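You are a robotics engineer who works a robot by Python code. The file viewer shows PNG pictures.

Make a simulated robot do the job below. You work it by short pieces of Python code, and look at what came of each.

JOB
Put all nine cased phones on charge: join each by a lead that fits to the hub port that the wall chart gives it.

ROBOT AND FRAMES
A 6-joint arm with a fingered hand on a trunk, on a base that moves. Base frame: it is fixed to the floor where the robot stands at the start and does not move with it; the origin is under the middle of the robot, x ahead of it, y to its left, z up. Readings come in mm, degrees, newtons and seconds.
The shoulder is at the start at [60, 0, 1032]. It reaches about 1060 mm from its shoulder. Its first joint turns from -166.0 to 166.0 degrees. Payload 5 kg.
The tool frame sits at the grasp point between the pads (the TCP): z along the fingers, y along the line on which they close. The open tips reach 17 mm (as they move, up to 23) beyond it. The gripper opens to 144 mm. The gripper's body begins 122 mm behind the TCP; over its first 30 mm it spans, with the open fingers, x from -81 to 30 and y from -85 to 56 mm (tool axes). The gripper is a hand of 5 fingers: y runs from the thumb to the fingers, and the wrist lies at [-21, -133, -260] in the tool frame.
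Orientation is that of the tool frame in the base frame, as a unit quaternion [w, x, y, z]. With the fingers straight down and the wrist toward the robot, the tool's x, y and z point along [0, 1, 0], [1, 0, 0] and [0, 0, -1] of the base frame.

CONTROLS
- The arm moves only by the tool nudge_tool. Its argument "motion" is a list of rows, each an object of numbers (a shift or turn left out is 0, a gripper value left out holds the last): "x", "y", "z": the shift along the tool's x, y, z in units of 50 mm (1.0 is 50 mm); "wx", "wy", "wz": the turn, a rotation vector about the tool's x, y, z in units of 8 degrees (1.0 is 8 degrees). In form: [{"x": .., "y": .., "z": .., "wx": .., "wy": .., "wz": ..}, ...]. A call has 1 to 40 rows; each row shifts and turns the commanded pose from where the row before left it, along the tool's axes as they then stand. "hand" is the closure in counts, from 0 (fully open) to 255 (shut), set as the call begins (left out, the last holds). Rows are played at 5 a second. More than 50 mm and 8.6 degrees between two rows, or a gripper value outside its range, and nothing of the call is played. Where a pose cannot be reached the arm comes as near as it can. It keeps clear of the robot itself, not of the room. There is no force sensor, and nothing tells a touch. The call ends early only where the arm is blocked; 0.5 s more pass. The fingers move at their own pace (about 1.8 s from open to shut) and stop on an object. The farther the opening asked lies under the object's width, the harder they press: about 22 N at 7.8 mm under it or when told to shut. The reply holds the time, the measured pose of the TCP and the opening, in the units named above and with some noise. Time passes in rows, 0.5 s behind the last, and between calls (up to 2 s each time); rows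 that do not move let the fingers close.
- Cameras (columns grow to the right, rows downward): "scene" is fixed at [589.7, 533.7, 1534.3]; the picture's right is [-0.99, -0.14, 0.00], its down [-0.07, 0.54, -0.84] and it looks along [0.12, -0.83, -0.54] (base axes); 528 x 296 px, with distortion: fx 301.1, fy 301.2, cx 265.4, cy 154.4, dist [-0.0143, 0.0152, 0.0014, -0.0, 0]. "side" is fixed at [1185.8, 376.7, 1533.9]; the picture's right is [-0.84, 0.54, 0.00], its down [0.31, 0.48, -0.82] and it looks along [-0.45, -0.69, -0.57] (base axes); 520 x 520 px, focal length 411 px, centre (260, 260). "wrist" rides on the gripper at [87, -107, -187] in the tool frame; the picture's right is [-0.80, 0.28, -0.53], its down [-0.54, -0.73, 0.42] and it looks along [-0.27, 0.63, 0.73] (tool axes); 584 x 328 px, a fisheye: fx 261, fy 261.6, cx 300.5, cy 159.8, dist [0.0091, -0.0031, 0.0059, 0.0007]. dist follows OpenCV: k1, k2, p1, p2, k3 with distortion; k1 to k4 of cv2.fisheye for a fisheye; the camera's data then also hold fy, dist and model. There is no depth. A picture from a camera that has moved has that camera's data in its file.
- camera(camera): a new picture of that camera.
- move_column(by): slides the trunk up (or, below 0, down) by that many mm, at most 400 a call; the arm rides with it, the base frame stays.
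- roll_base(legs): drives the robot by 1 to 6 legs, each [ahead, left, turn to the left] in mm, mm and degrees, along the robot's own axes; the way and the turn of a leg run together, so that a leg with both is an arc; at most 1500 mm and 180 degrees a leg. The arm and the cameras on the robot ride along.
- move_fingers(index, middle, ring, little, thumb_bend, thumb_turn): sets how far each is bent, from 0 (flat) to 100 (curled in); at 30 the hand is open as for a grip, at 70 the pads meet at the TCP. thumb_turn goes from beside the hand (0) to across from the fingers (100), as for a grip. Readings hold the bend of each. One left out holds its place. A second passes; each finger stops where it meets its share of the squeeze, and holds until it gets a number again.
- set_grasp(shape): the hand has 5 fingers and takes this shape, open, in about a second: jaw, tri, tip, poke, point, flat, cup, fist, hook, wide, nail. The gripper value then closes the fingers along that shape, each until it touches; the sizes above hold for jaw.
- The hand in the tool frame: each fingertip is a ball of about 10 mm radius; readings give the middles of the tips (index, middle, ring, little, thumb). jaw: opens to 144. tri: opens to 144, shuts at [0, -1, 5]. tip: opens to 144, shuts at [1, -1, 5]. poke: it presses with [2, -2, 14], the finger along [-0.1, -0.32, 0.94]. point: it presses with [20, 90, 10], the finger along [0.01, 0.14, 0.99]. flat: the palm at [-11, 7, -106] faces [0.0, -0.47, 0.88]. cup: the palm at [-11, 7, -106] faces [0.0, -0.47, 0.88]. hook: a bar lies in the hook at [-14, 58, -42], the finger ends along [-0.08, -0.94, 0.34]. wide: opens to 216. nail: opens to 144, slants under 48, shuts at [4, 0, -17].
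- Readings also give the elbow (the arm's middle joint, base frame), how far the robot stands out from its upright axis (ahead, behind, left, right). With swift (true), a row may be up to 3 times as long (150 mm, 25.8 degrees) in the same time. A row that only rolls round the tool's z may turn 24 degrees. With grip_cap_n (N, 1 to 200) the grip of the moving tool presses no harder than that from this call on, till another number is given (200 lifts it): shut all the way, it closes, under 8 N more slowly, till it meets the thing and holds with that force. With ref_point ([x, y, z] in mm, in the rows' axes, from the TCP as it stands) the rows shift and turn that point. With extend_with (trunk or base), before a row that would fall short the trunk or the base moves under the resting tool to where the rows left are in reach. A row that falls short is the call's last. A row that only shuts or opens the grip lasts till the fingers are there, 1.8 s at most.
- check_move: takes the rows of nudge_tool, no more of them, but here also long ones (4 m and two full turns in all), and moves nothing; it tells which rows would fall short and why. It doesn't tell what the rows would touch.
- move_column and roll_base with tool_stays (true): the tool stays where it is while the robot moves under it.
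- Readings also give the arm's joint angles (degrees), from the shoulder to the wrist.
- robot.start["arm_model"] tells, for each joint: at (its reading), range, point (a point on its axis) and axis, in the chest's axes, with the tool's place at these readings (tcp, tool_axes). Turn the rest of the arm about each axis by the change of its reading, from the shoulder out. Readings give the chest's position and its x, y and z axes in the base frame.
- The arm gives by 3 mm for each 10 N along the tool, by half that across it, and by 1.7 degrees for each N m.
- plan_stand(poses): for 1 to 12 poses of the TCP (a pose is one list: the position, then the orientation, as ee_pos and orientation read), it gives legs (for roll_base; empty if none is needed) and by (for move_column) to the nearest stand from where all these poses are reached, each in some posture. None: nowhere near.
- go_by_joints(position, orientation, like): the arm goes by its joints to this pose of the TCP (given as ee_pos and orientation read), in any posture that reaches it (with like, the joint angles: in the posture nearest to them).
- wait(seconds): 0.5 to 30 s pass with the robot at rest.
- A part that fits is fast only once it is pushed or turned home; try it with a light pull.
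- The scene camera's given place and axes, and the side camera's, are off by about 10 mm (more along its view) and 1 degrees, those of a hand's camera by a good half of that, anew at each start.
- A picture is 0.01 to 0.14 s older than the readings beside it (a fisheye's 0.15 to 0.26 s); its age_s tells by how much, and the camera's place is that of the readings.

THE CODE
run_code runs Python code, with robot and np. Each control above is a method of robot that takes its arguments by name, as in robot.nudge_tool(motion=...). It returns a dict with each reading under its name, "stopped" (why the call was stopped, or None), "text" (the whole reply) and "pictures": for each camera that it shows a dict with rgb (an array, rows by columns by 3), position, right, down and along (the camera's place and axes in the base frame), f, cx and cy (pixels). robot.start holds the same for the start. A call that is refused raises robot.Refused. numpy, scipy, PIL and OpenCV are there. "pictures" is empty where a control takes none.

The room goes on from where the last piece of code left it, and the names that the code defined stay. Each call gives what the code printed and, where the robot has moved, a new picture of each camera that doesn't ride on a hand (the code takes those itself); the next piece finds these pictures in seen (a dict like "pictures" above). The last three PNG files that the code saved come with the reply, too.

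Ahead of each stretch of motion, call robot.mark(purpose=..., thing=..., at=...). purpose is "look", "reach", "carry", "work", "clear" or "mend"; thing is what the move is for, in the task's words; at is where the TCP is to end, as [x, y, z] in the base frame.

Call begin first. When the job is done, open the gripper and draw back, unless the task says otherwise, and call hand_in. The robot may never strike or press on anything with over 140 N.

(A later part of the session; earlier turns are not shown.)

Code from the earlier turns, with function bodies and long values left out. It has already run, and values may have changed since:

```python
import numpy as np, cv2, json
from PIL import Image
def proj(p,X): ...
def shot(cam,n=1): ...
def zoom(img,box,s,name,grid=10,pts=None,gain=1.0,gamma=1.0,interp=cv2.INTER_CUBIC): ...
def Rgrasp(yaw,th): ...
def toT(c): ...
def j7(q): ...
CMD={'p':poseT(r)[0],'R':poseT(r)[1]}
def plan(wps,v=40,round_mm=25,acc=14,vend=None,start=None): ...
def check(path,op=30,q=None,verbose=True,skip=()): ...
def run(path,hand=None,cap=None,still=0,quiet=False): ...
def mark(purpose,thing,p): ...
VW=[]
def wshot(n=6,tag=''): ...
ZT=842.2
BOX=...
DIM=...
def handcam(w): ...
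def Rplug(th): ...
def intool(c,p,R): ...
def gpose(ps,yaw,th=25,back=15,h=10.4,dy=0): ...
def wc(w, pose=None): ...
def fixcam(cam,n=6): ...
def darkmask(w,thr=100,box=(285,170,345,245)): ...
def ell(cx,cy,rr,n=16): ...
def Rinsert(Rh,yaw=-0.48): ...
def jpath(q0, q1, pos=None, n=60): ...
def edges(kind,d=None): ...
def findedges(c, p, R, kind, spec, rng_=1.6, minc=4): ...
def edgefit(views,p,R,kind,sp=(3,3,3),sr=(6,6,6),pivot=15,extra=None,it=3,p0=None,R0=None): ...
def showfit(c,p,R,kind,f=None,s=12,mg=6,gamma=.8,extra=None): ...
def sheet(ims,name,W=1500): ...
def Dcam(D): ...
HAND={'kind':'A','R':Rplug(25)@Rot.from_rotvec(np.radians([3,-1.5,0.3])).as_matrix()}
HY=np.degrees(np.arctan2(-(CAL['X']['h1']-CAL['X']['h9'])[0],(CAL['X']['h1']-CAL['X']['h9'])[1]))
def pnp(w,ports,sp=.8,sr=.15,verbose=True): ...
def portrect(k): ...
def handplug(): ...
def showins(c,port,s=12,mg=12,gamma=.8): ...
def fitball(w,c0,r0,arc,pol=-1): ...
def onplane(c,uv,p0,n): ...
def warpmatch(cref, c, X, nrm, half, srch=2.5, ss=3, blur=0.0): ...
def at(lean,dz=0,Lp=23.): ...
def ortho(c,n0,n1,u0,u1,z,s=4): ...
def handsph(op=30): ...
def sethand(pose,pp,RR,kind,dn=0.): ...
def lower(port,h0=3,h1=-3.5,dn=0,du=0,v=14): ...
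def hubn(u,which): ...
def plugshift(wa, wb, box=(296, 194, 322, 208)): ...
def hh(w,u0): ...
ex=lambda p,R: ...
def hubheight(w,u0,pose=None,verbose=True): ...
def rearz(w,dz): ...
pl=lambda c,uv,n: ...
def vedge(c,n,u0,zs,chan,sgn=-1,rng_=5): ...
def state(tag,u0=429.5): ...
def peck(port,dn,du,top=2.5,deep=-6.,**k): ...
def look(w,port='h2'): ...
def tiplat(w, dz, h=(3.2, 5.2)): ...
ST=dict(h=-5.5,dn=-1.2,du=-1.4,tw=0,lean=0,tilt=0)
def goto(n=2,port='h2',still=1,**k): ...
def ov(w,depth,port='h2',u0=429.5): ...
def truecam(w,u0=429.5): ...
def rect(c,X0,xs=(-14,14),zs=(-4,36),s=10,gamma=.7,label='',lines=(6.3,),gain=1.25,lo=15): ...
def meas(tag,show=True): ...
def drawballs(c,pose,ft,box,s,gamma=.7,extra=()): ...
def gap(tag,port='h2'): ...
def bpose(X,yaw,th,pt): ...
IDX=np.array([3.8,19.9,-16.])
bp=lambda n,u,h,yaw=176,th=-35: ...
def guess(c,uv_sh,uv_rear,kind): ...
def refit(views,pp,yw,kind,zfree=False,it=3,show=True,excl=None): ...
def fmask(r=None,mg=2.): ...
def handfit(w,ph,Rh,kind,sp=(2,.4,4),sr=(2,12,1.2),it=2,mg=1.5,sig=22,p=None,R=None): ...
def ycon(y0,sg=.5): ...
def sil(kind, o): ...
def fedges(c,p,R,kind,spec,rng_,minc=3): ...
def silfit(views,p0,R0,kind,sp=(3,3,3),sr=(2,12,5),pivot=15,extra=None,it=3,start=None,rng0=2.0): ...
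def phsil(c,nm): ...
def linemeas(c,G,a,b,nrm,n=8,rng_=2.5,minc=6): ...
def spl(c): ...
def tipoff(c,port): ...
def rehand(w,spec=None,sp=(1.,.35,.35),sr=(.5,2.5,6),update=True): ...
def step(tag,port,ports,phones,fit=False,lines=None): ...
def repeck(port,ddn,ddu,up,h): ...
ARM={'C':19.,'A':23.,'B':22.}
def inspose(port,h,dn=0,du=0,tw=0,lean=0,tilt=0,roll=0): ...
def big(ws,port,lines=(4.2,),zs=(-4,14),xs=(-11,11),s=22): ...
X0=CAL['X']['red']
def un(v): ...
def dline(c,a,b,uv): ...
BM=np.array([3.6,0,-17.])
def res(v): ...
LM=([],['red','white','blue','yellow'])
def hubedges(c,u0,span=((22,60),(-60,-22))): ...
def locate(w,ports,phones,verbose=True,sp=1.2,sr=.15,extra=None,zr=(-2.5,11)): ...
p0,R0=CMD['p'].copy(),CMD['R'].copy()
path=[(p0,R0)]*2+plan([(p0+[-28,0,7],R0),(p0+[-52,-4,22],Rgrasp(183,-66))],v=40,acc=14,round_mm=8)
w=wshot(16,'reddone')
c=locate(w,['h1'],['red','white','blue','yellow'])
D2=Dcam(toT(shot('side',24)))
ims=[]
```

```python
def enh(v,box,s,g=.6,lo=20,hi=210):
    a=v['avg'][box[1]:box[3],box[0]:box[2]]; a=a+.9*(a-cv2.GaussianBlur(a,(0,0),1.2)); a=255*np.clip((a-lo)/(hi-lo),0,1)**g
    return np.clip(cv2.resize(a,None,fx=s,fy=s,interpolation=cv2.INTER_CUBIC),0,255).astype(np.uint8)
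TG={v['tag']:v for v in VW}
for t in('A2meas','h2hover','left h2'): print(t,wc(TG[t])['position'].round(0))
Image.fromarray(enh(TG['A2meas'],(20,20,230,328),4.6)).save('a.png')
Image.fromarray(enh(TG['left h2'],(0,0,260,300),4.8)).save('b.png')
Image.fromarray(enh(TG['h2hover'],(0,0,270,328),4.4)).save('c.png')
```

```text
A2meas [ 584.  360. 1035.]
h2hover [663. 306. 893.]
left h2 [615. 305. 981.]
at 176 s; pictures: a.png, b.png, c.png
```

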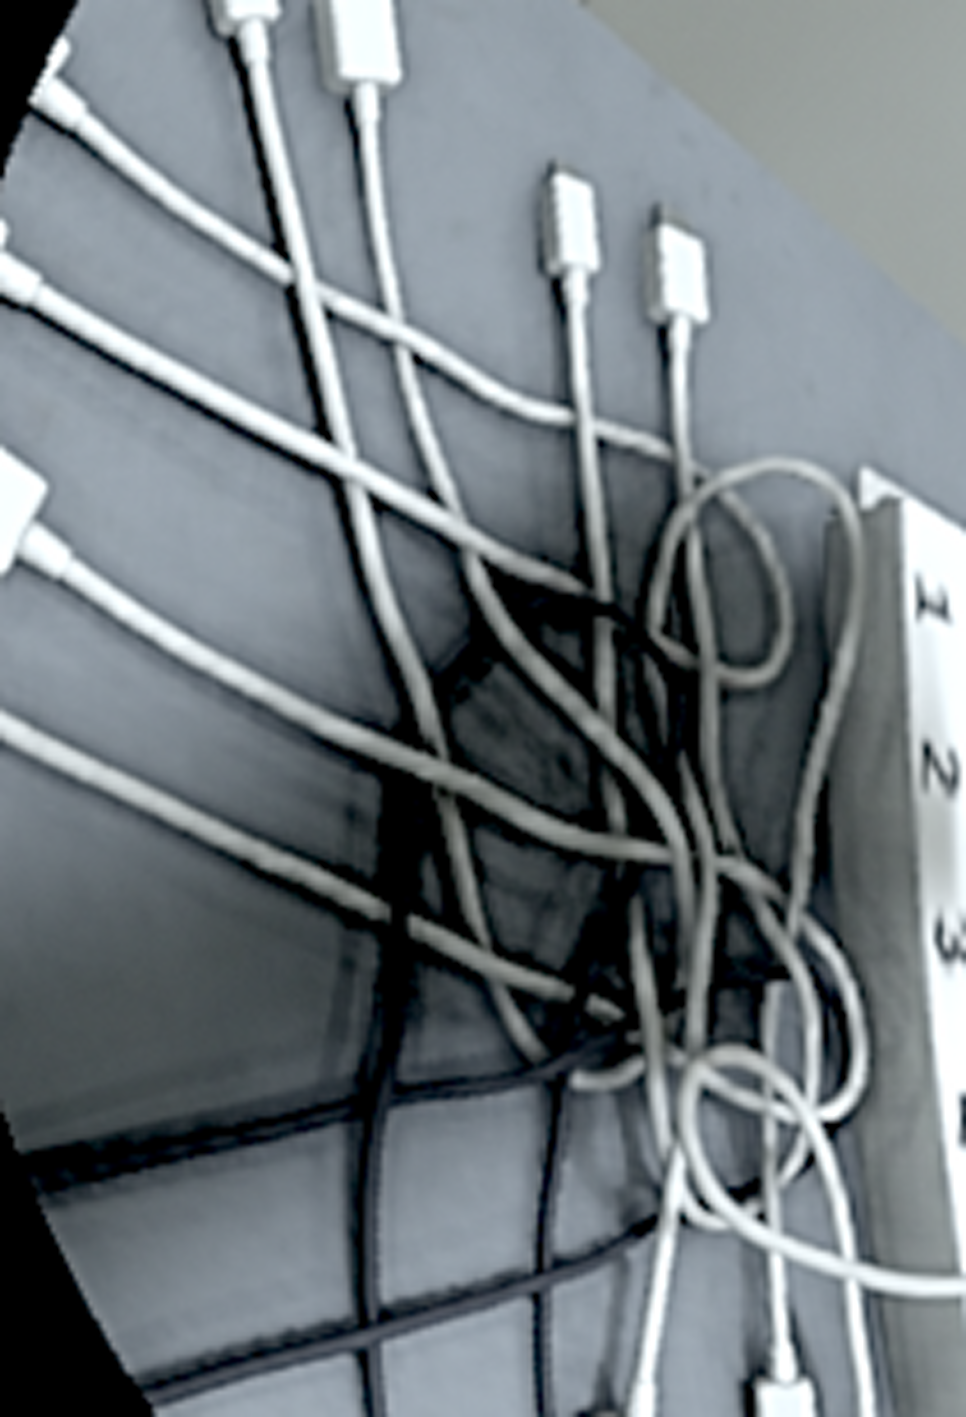

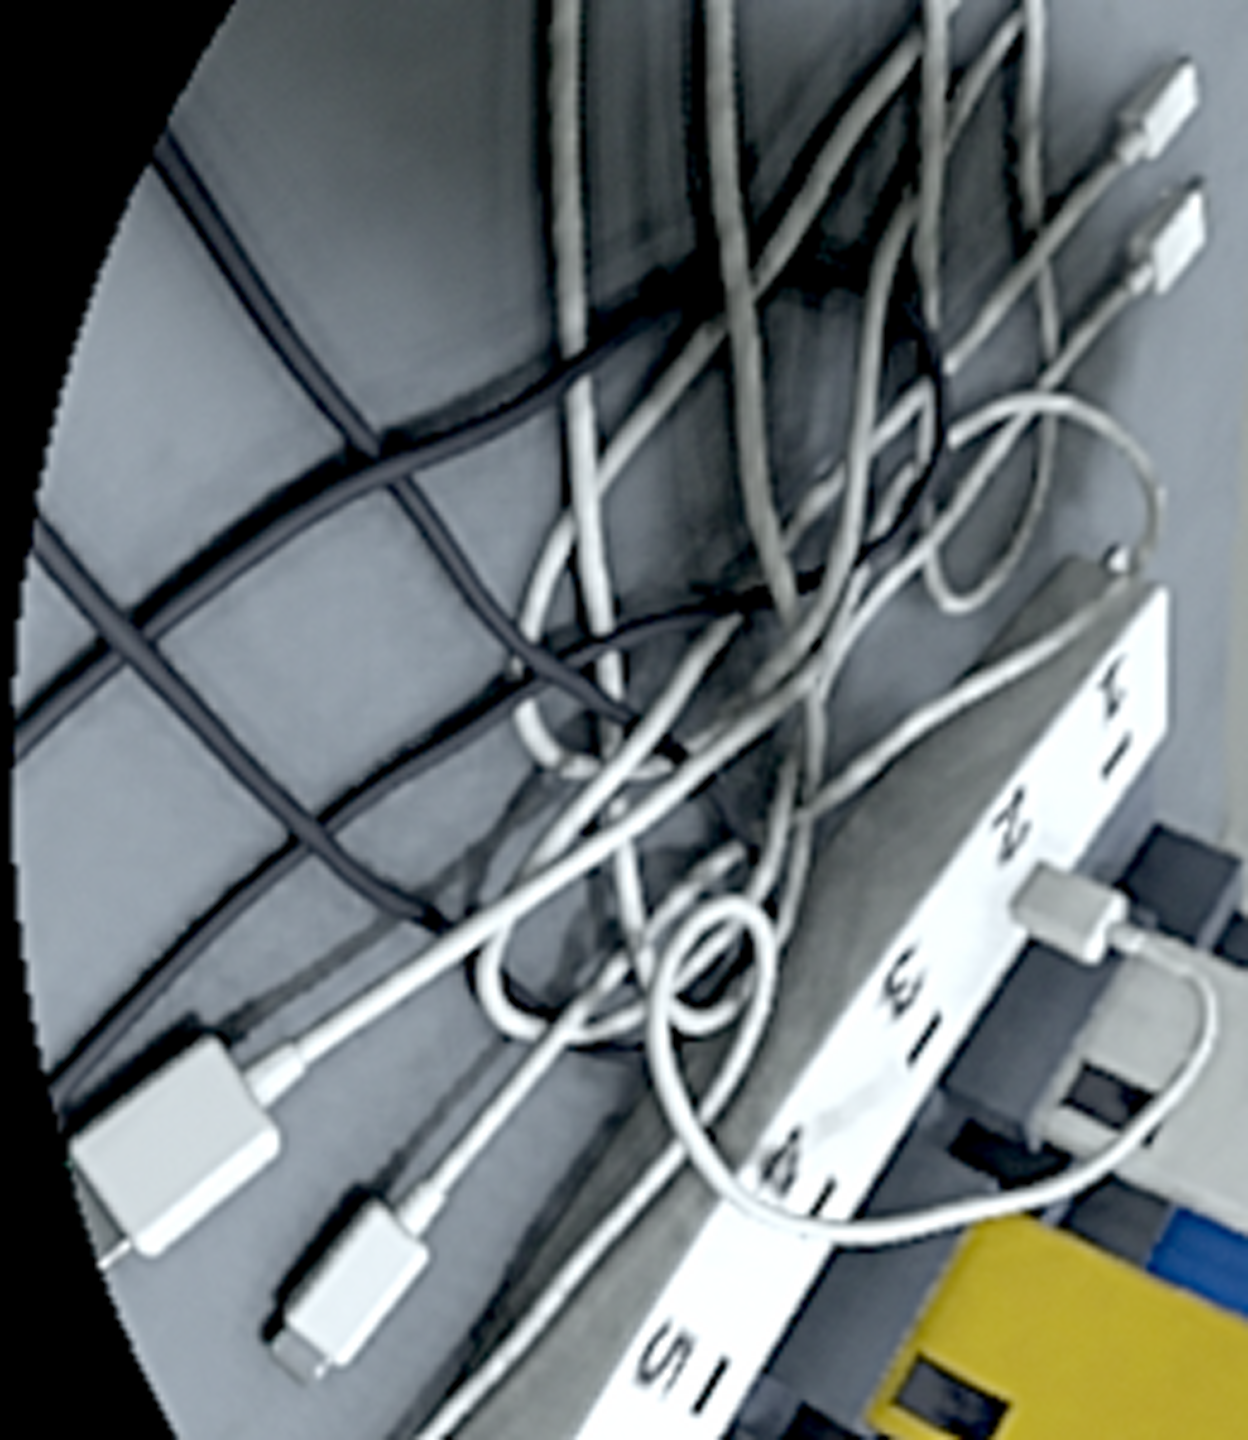

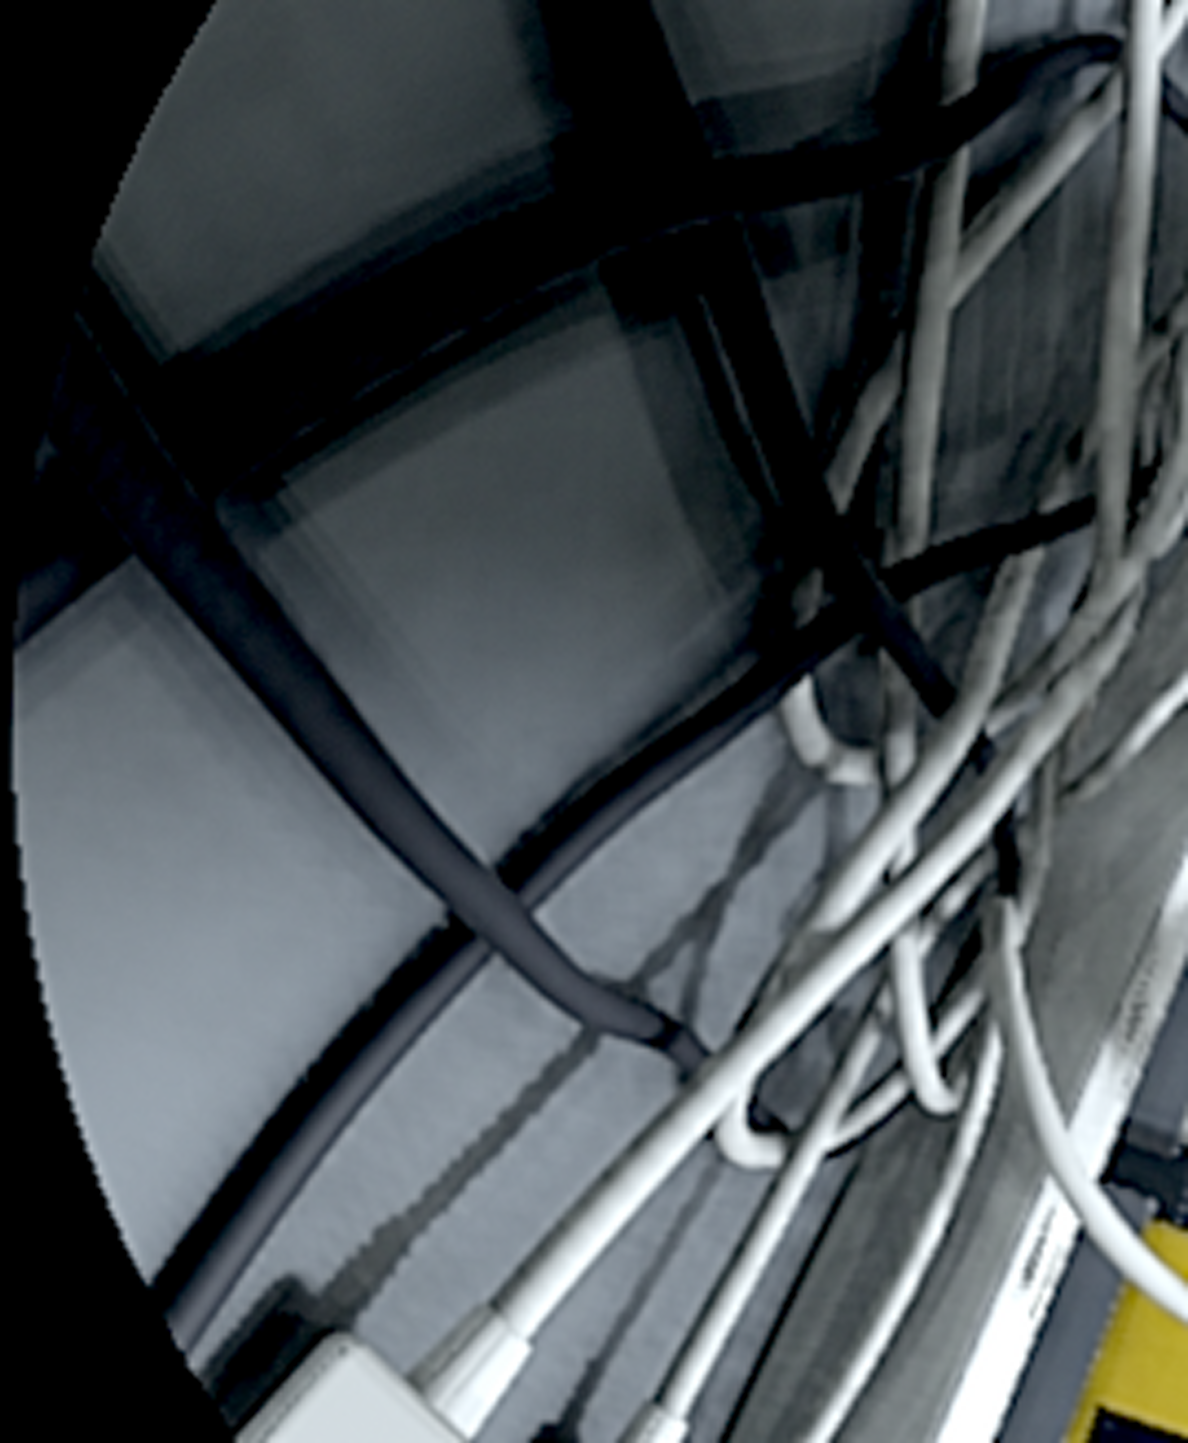

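```python
import inspect
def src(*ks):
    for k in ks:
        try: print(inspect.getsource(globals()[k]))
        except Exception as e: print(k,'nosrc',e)
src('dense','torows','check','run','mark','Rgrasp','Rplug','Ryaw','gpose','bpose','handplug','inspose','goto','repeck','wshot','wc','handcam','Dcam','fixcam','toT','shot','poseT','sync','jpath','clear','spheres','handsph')
print(BOX); print(DIM); print(HAND); print(ARM,BM,IDX,ST,HY)
```

```text
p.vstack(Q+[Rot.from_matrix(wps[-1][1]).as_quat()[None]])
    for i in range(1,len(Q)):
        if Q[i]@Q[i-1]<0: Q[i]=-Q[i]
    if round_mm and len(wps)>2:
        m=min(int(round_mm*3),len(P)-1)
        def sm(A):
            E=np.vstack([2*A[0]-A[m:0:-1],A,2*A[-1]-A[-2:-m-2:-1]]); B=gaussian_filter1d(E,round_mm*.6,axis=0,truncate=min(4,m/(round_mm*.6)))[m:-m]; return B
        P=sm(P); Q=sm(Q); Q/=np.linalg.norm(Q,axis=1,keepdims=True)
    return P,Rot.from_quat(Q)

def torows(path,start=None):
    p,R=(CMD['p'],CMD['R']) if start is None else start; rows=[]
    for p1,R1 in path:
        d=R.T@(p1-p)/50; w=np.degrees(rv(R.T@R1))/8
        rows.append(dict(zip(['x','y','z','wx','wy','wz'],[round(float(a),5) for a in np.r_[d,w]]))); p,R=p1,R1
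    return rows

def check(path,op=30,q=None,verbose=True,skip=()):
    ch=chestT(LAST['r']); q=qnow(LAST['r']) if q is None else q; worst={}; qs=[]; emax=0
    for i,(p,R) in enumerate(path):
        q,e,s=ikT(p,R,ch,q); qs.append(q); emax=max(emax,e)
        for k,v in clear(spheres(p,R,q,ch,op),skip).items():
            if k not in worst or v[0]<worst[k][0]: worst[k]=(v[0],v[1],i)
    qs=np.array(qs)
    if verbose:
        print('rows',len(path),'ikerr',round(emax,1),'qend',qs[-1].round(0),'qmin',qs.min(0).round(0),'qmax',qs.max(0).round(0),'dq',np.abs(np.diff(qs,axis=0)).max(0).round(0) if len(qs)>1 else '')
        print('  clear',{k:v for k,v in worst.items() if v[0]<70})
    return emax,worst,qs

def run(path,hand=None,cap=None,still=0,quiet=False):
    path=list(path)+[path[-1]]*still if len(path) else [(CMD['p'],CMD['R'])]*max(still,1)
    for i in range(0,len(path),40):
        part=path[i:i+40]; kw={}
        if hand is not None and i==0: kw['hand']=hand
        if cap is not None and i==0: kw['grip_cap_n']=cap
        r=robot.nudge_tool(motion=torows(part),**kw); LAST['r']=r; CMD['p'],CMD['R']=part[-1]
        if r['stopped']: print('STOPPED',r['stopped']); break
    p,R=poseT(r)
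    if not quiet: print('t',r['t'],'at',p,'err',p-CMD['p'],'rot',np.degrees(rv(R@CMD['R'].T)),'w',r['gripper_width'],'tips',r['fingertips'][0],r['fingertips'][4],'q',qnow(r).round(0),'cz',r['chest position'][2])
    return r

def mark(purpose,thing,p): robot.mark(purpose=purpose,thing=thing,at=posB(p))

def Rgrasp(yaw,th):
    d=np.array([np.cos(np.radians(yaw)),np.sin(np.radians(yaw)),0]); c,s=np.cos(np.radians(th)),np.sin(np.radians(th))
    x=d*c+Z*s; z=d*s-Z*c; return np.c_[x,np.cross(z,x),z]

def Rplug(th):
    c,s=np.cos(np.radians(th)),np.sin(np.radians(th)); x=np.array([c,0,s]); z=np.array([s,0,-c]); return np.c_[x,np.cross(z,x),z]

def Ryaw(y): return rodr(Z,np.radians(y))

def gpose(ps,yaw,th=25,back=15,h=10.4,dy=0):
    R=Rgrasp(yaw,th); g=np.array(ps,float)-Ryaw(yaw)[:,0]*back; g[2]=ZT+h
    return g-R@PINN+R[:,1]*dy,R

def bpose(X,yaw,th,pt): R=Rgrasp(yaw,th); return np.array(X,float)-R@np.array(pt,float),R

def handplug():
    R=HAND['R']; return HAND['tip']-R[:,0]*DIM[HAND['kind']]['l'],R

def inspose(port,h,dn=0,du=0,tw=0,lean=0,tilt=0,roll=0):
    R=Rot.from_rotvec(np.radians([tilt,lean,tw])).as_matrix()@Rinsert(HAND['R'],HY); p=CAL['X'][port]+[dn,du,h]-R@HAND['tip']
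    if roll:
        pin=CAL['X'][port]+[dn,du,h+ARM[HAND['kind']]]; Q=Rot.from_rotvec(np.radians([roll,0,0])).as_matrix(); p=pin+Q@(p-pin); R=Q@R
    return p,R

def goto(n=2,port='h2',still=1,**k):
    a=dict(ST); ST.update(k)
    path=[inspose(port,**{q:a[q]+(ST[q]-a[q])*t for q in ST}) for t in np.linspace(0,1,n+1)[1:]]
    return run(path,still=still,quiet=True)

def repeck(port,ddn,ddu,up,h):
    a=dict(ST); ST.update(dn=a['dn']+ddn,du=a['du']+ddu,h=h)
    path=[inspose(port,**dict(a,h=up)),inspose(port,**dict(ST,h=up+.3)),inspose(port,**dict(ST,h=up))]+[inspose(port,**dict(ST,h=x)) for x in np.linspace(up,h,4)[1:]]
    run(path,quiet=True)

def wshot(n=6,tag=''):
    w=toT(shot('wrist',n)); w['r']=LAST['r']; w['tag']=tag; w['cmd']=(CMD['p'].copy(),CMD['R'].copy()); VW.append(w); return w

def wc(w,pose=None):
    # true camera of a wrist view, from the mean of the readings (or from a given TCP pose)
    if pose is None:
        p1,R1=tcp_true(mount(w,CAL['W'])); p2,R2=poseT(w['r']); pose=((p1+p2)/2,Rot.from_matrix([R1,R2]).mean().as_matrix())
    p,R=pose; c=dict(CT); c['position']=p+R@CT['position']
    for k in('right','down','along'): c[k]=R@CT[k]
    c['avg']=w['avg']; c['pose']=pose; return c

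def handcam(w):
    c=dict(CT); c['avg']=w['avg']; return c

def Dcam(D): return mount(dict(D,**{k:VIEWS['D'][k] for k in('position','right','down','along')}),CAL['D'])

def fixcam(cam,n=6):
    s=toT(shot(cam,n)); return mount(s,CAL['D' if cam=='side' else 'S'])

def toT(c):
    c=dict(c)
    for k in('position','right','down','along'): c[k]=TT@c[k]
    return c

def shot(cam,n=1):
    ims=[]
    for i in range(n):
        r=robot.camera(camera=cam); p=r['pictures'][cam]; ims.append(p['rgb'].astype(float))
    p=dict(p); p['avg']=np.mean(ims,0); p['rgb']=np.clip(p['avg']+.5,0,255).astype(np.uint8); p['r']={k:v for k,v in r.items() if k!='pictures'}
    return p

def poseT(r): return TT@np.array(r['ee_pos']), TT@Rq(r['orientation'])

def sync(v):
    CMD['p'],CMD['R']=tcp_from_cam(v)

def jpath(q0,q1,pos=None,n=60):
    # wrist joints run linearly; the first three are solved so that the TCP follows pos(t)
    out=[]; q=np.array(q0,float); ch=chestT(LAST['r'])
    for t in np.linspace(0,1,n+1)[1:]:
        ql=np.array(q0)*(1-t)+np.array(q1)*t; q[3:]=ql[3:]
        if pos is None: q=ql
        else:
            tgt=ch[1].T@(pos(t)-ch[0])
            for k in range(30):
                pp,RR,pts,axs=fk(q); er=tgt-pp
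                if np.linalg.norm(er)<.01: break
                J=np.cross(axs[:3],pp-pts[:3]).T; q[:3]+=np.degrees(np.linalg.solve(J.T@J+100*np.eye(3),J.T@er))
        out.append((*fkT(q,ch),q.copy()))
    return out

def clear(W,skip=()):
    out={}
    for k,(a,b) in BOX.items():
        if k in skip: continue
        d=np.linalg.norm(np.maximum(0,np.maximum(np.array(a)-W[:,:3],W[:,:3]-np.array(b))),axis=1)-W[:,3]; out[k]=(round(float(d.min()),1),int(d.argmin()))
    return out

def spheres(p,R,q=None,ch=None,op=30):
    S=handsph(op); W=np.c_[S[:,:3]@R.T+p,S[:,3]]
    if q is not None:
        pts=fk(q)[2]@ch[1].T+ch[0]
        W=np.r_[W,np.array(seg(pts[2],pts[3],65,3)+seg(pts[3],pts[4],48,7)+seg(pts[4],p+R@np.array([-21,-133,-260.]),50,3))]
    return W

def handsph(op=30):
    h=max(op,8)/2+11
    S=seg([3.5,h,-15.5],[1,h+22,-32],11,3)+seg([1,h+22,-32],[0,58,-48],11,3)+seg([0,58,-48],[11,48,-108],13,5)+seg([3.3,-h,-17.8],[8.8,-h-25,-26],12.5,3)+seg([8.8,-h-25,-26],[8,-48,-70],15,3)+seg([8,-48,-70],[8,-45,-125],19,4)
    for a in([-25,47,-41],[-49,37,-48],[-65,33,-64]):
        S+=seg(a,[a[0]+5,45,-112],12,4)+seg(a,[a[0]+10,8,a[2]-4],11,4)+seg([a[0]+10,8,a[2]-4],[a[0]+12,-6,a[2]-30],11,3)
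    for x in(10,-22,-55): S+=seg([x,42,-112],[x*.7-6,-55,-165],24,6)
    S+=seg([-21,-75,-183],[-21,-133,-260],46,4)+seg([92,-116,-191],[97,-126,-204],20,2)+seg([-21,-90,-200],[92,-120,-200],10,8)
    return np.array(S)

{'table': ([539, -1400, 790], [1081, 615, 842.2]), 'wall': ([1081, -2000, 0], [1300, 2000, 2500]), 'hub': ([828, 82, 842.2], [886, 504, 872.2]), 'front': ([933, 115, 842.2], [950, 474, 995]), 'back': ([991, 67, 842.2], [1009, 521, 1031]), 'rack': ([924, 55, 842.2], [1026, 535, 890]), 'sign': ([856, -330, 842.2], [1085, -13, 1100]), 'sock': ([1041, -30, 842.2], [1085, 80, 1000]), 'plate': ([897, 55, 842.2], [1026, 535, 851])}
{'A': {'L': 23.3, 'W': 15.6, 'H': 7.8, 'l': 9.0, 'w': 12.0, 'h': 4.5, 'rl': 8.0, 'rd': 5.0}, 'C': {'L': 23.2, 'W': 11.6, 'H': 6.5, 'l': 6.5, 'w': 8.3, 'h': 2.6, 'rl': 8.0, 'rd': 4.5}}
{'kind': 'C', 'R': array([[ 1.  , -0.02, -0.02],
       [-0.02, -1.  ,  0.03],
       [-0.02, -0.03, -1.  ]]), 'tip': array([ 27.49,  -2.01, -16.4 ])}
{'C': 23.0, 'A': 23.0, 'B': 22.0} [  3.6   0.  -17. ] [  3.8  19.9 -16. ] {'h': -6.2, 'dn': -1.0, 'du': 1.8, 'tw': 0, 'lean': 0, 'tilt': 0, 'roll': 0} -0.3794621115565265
at 176 s; pictures: none, as the robot has not moved
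```

```python
from PIL import Image
D=fixcam('side',12); S=fixcam('scene',12)
a=Image.fromarray(np.clip(D['avg'],0,255).astype(np.uint8)).resize((1300,1300),Image.BICUBIC); a.save('a.png')
a=Image.fromarray(np.clip(S['avg'],0,255).astype(np.uint8)).resize((1584,888),Image.BICUBIC); a.save('b.png')
```

```text
at 176 s; pictures: a.png, b.png
```

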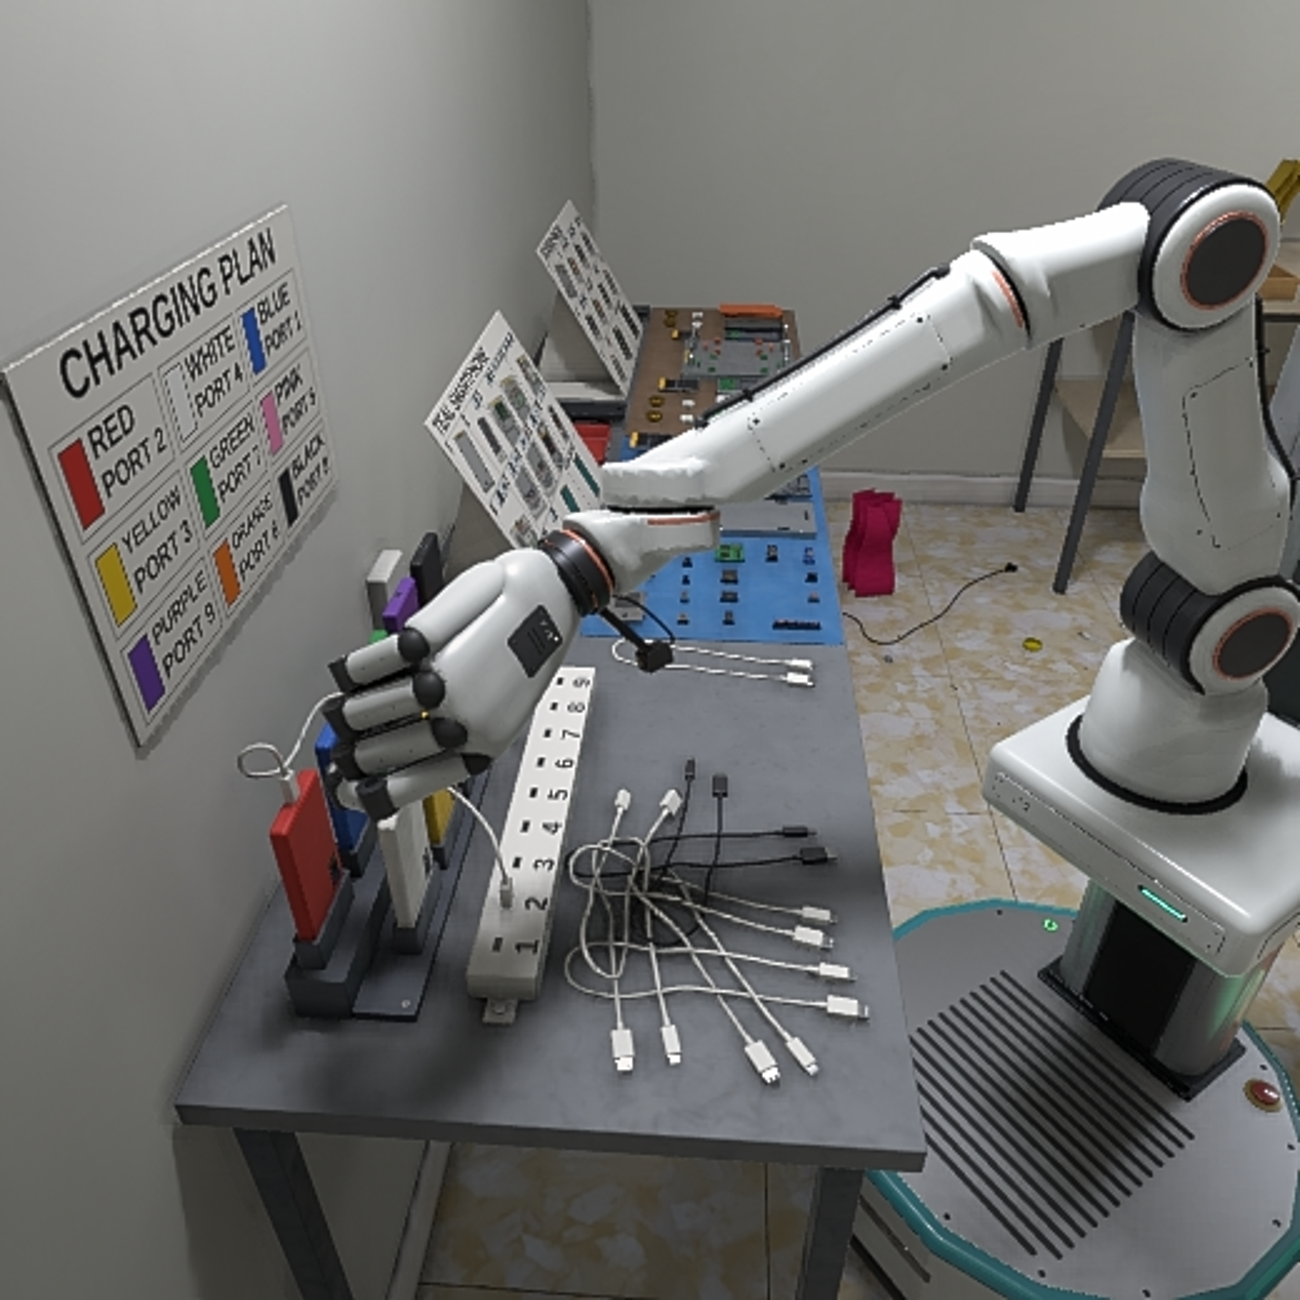

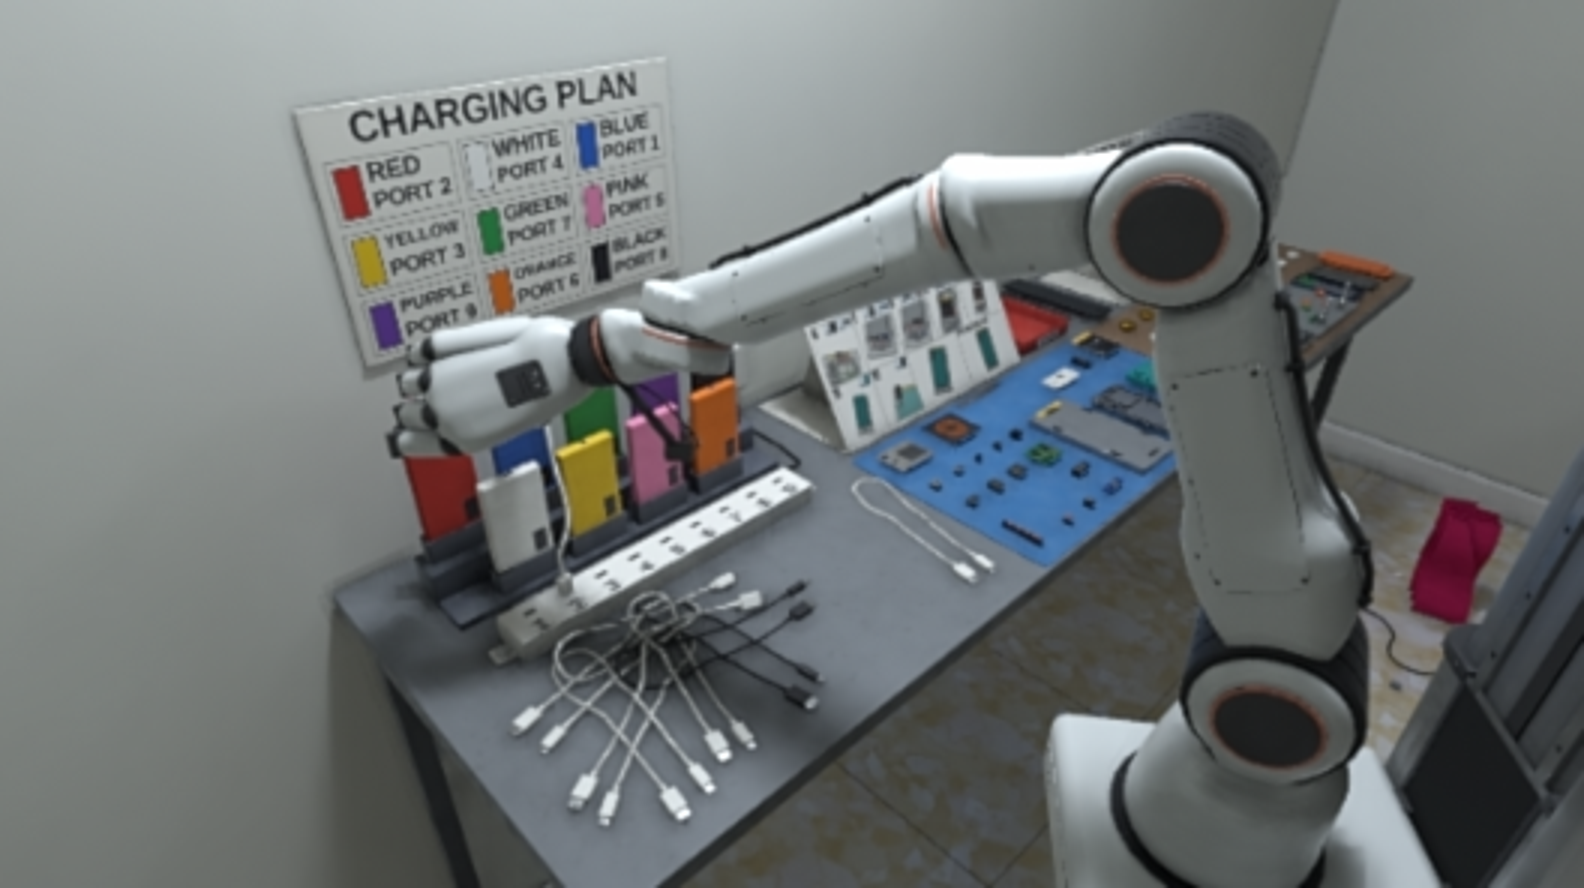

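```python
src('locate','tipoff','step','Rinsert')
Image.fromarray(enh(D,(218,296,356,440),10,g=.7,lo=10,hi=200)).save('a.png')
im,nn,uu=ortho(D,570,850,190,590,ZT+4,s=4); Image.fromarray(np.clip(255*(im/210.)**.7,0,255).astype(np.uint8)).save('b.png')
print([(i,w['tag']) for i,w in enumerate(VW)][:40])
```

```text
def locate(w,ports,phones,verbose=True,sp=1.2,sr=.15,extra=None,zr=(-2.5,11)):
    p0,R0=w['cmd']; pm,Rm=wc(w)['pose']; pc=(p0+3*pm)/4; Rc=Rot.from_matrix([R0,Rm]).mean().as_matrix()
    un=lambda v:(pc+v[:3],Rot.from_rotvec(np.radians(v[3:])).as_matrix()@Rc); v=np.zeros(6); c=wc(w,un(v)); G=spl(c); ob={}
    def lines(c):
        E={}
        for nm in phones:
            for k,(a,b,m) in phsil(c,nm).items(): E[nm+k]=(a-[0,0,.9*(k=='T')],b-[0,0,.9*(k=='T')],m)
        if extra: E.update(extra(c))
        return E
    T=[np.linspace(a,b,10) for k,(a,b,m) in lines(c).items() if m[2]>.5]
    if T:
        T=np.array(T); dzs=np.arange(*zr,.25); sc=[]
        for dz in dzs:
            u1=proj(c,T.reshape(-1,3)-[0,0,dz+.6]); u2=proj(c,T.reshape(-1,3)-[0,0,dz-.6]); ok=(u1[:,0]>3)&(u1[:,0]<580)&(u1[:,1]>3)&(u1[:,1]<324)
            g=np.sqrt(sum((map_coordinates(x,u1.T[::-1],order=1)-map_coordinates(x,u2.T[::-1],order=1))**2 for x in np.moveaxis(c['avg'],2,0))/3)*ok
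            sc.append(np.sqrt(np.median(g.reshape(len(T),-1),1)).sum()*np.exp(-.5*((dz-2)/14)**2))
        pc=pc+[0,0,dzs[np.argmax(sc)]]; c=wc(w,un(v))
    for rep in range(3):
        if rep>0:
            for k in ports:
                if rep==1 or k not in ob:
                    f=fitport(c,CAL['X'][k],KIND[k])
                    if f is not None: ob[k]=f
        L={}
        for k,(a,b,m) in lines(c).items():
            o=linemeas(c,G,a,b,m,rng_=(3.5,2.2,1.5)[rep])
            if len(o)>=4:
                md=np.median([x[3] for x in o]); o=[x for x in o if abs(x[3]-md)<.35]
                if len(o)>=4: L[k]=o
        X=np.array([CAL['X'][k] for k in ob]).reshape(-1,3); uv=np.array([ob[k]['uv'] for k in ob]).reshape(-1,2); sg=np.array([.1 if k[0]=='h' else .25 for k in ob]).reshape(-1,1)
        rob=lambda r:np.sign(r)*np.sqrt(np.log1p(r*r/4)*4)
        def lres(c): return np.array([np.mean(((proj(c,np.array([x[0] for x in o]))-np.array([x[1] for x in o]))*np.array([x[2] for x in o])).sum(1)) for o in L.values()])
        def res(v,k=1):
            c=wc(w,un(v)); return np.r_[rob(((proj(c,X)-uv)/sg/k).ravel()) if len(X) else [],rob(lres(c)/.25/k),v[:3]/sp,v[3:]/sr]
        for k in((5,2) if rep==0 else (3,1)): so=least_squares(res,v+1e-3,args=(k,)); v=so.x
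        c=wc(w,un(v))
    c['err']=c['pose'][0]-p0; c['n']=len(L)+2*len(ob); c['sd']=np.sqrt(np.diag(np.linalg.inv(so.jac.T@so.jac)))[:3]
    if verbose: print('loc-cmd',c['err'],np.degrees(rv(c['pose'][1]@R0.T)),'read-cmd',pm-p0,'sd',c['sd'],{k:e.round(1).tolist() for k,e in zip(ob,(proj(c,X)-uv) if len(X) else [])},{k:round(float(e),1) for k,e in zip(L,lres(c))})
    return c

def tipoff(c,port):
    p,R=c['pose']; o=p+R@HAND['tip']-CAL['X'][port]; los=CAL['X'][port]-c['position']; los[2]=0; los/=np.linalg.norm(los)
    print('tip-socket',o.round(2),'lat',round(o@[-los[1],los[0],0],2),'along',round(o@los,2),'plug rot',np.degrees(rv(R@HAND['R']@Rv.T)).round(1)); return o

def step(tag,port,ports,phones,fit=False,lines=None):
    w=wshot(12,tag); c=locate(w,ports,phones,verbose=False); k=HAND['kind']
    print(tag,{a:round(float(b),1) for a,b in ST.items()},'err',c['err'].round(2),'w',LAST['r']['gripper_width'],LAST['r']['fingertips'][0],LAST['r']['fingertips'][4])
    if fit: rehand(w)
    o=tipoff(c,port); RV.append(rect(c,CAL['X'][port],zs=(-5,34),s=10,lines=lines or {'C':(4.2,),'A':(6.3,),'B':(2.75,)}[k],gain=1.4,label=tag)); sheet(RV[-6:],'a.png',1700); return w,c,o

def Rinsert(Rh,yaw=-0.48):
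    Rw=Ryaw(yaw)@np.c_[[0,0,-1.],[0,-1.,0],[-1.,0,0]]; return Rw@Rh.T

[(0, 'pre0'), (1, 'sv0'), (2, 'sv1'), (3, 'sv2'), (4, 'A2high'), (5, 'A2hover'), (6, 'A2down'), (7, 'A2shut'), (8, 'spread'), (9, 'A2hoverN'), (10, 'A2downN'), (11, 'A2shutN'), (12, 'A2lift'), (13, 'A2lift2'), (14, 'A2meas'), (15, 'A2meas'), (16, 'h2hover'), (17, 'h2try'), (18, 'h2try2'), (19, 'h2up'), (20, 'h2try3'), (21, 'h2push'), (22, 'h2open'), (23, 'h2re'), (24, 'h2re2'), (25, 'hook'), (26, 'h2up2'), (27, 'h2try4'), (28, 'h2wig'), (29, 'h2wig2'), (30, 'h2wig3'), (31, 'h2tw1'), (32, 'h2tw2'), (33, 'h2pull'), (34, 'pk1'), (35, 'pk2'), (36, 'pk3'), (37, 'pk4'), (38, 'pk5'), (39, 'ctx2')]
at 176 s; pictures: a.png, b.png
```

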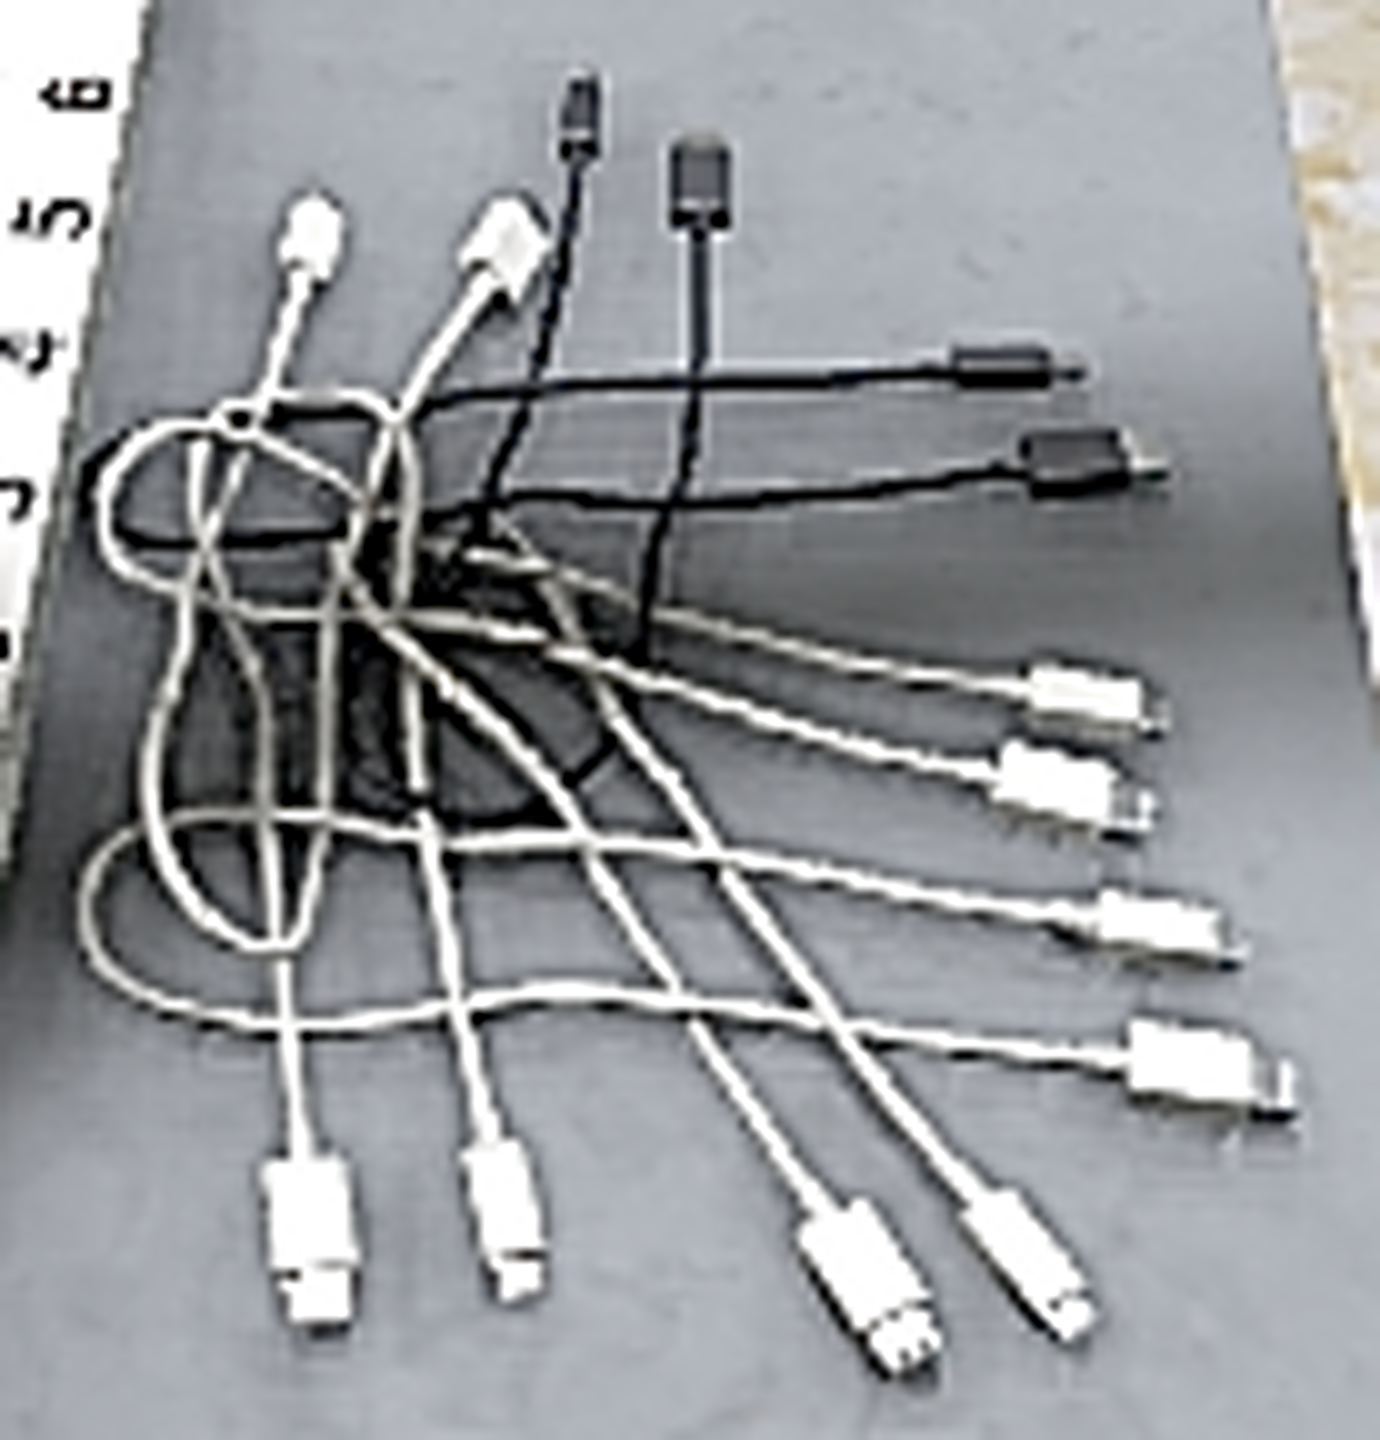

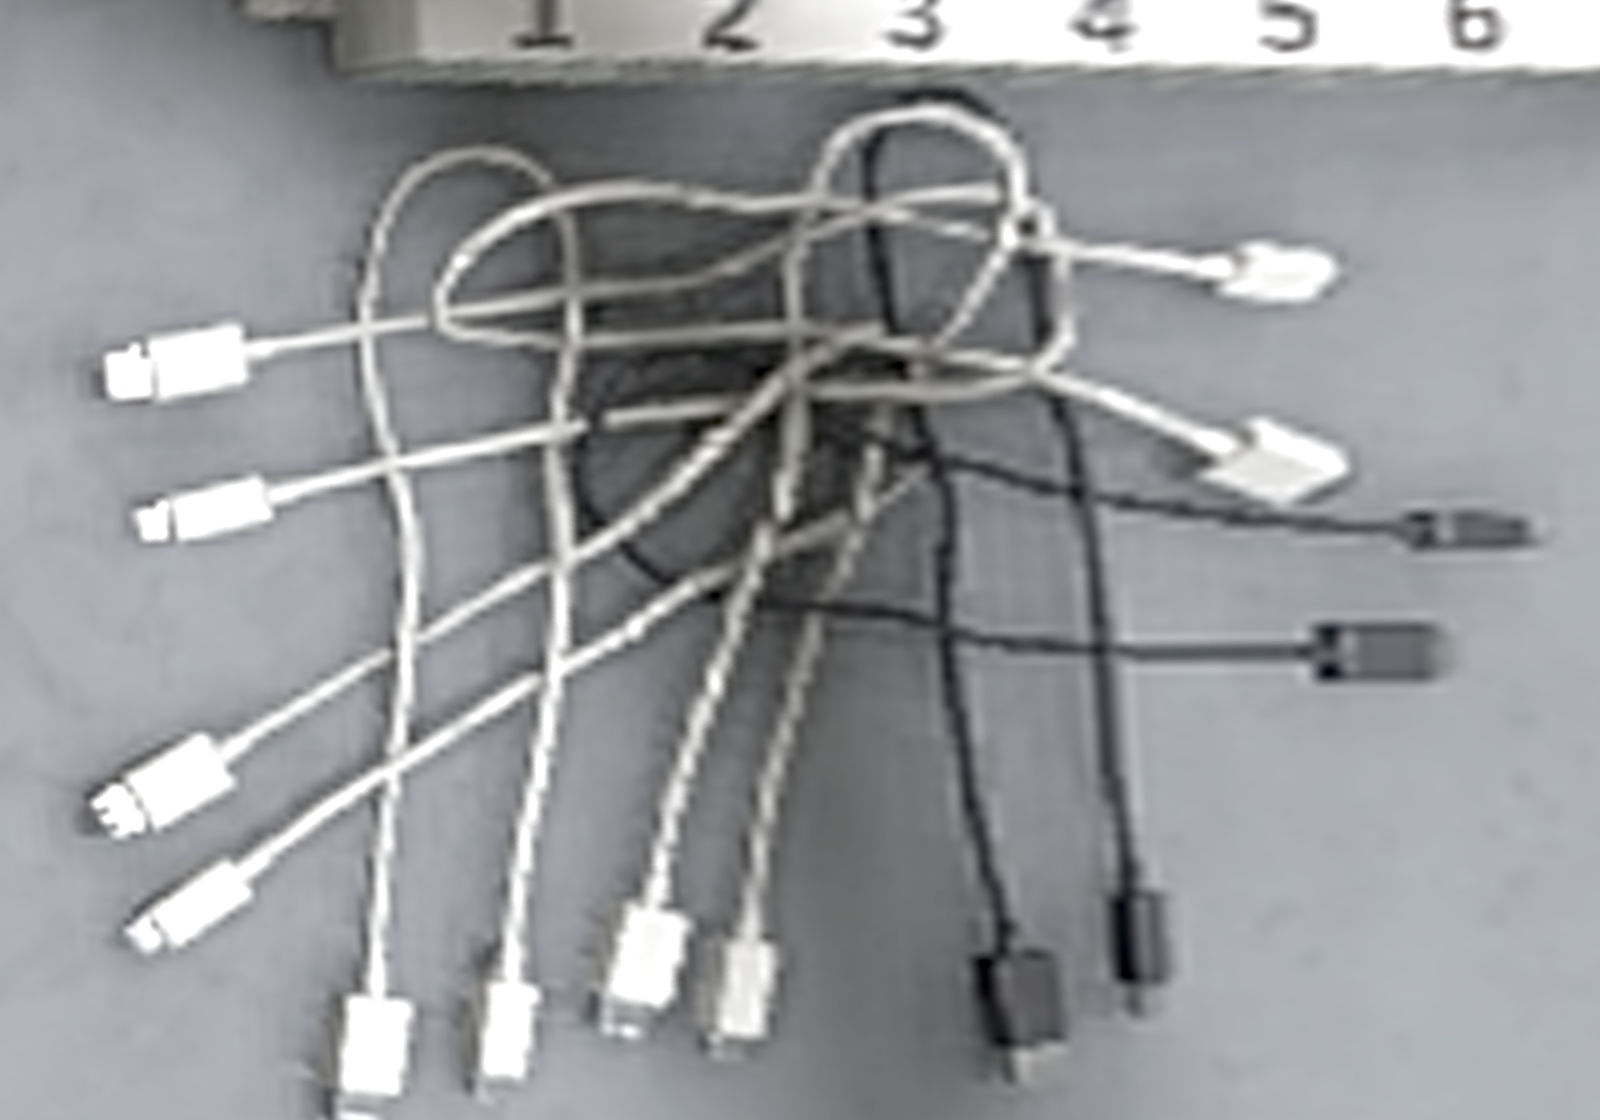

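```python
TG={w['tag']:w for w in VW}
print([w['tag'] for w in VW][40:])
def seenby(X,top=6):
    out=[]
    for i,w in enumerate(VW):
        c=wc(w); uv=proj(c,X)[0]; d=np.linalg.norm(np.array(X)-c['position'])
        if 15<uv[0]<570 and 15<uv[1]<313: out.append((round(d),i,w['tag'],uv.round()))
    return sorted(out,key=lambda a:a[0])[:top]
X5=np.array([616,306,ZT+4]); X4=np.array([717,225,ZT+4]); ims=[]
for X_ in(X5,X4):
    L_=seenby(X_,4); print(L_)
    for d,i,t,uv in L_: ims.append(zoom(VW[i]['avg'],(uv[0]-24,uv[1]-20,uv[0]+24,uv[1]+20),8,None,gamma=.6))
sheet(ims,'a.png',1600)
uv=proj(D,X5)[0]; uv4=proj(D,X4)[0]
sheet([zoom(D['avg'],(uv[0]-16,uv[1]-10,uv[0]+20,uv[1]+18),22,None,gamma=.6),zoom(D['avg'],(uv4[0]-12,uv4[1]-12,uv4[0]+20,uv4[1]+16),22,None,gamma=.6)],'b.png',1600)
```

```text
['ctx2b', 's0', 's1', 's2', 's2b', 's3', 's4', 's5', 's6', 's6b', 's7', 'g0', 'g1', 'g2', 'g3', 'pull', 'left h2', 'C2high', 'C2swept', 'C2hover', 'C2down', 'C2shut', 'C2lift', 'C2lift2', 'C2mid', 'redhover', 'redlow', 'r0', 'r1', 'r2', 'r3', 'rside', 'r4', 'r5', 'r6', 'r7', 'r8', 'r9', 'r9b', 'r9c', 'r9d', 'm1', 'm2', 'm3', 'm4', 'm5', 'n0', 'n1', 'n2', 'n3', 'n4', 'n5', 'n6', 'n7', 'n8', 'n9', 'n10', 'n11', 'n12', 'n13', 'n13b', 'pull', 'reddone']
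[(373, 58, 'C2swept', array([302.,  41.])), (379, 60, 'C2down', array([390., 115.])), (379, 61, 'C2shut', array([390., 115.])), (385, 59, 'C2hover', array([386., 121.]))]
[(258, 57, 'C2high', array([243.,  71.])), (277, 60, 'C2down', array([357., 171.])), (277, 61, 'C2shut', array([357., 171.])), (285, 59, 'C2hover', array([352., 178.]))]
at 176 s; pictures: a.png, b.png
```

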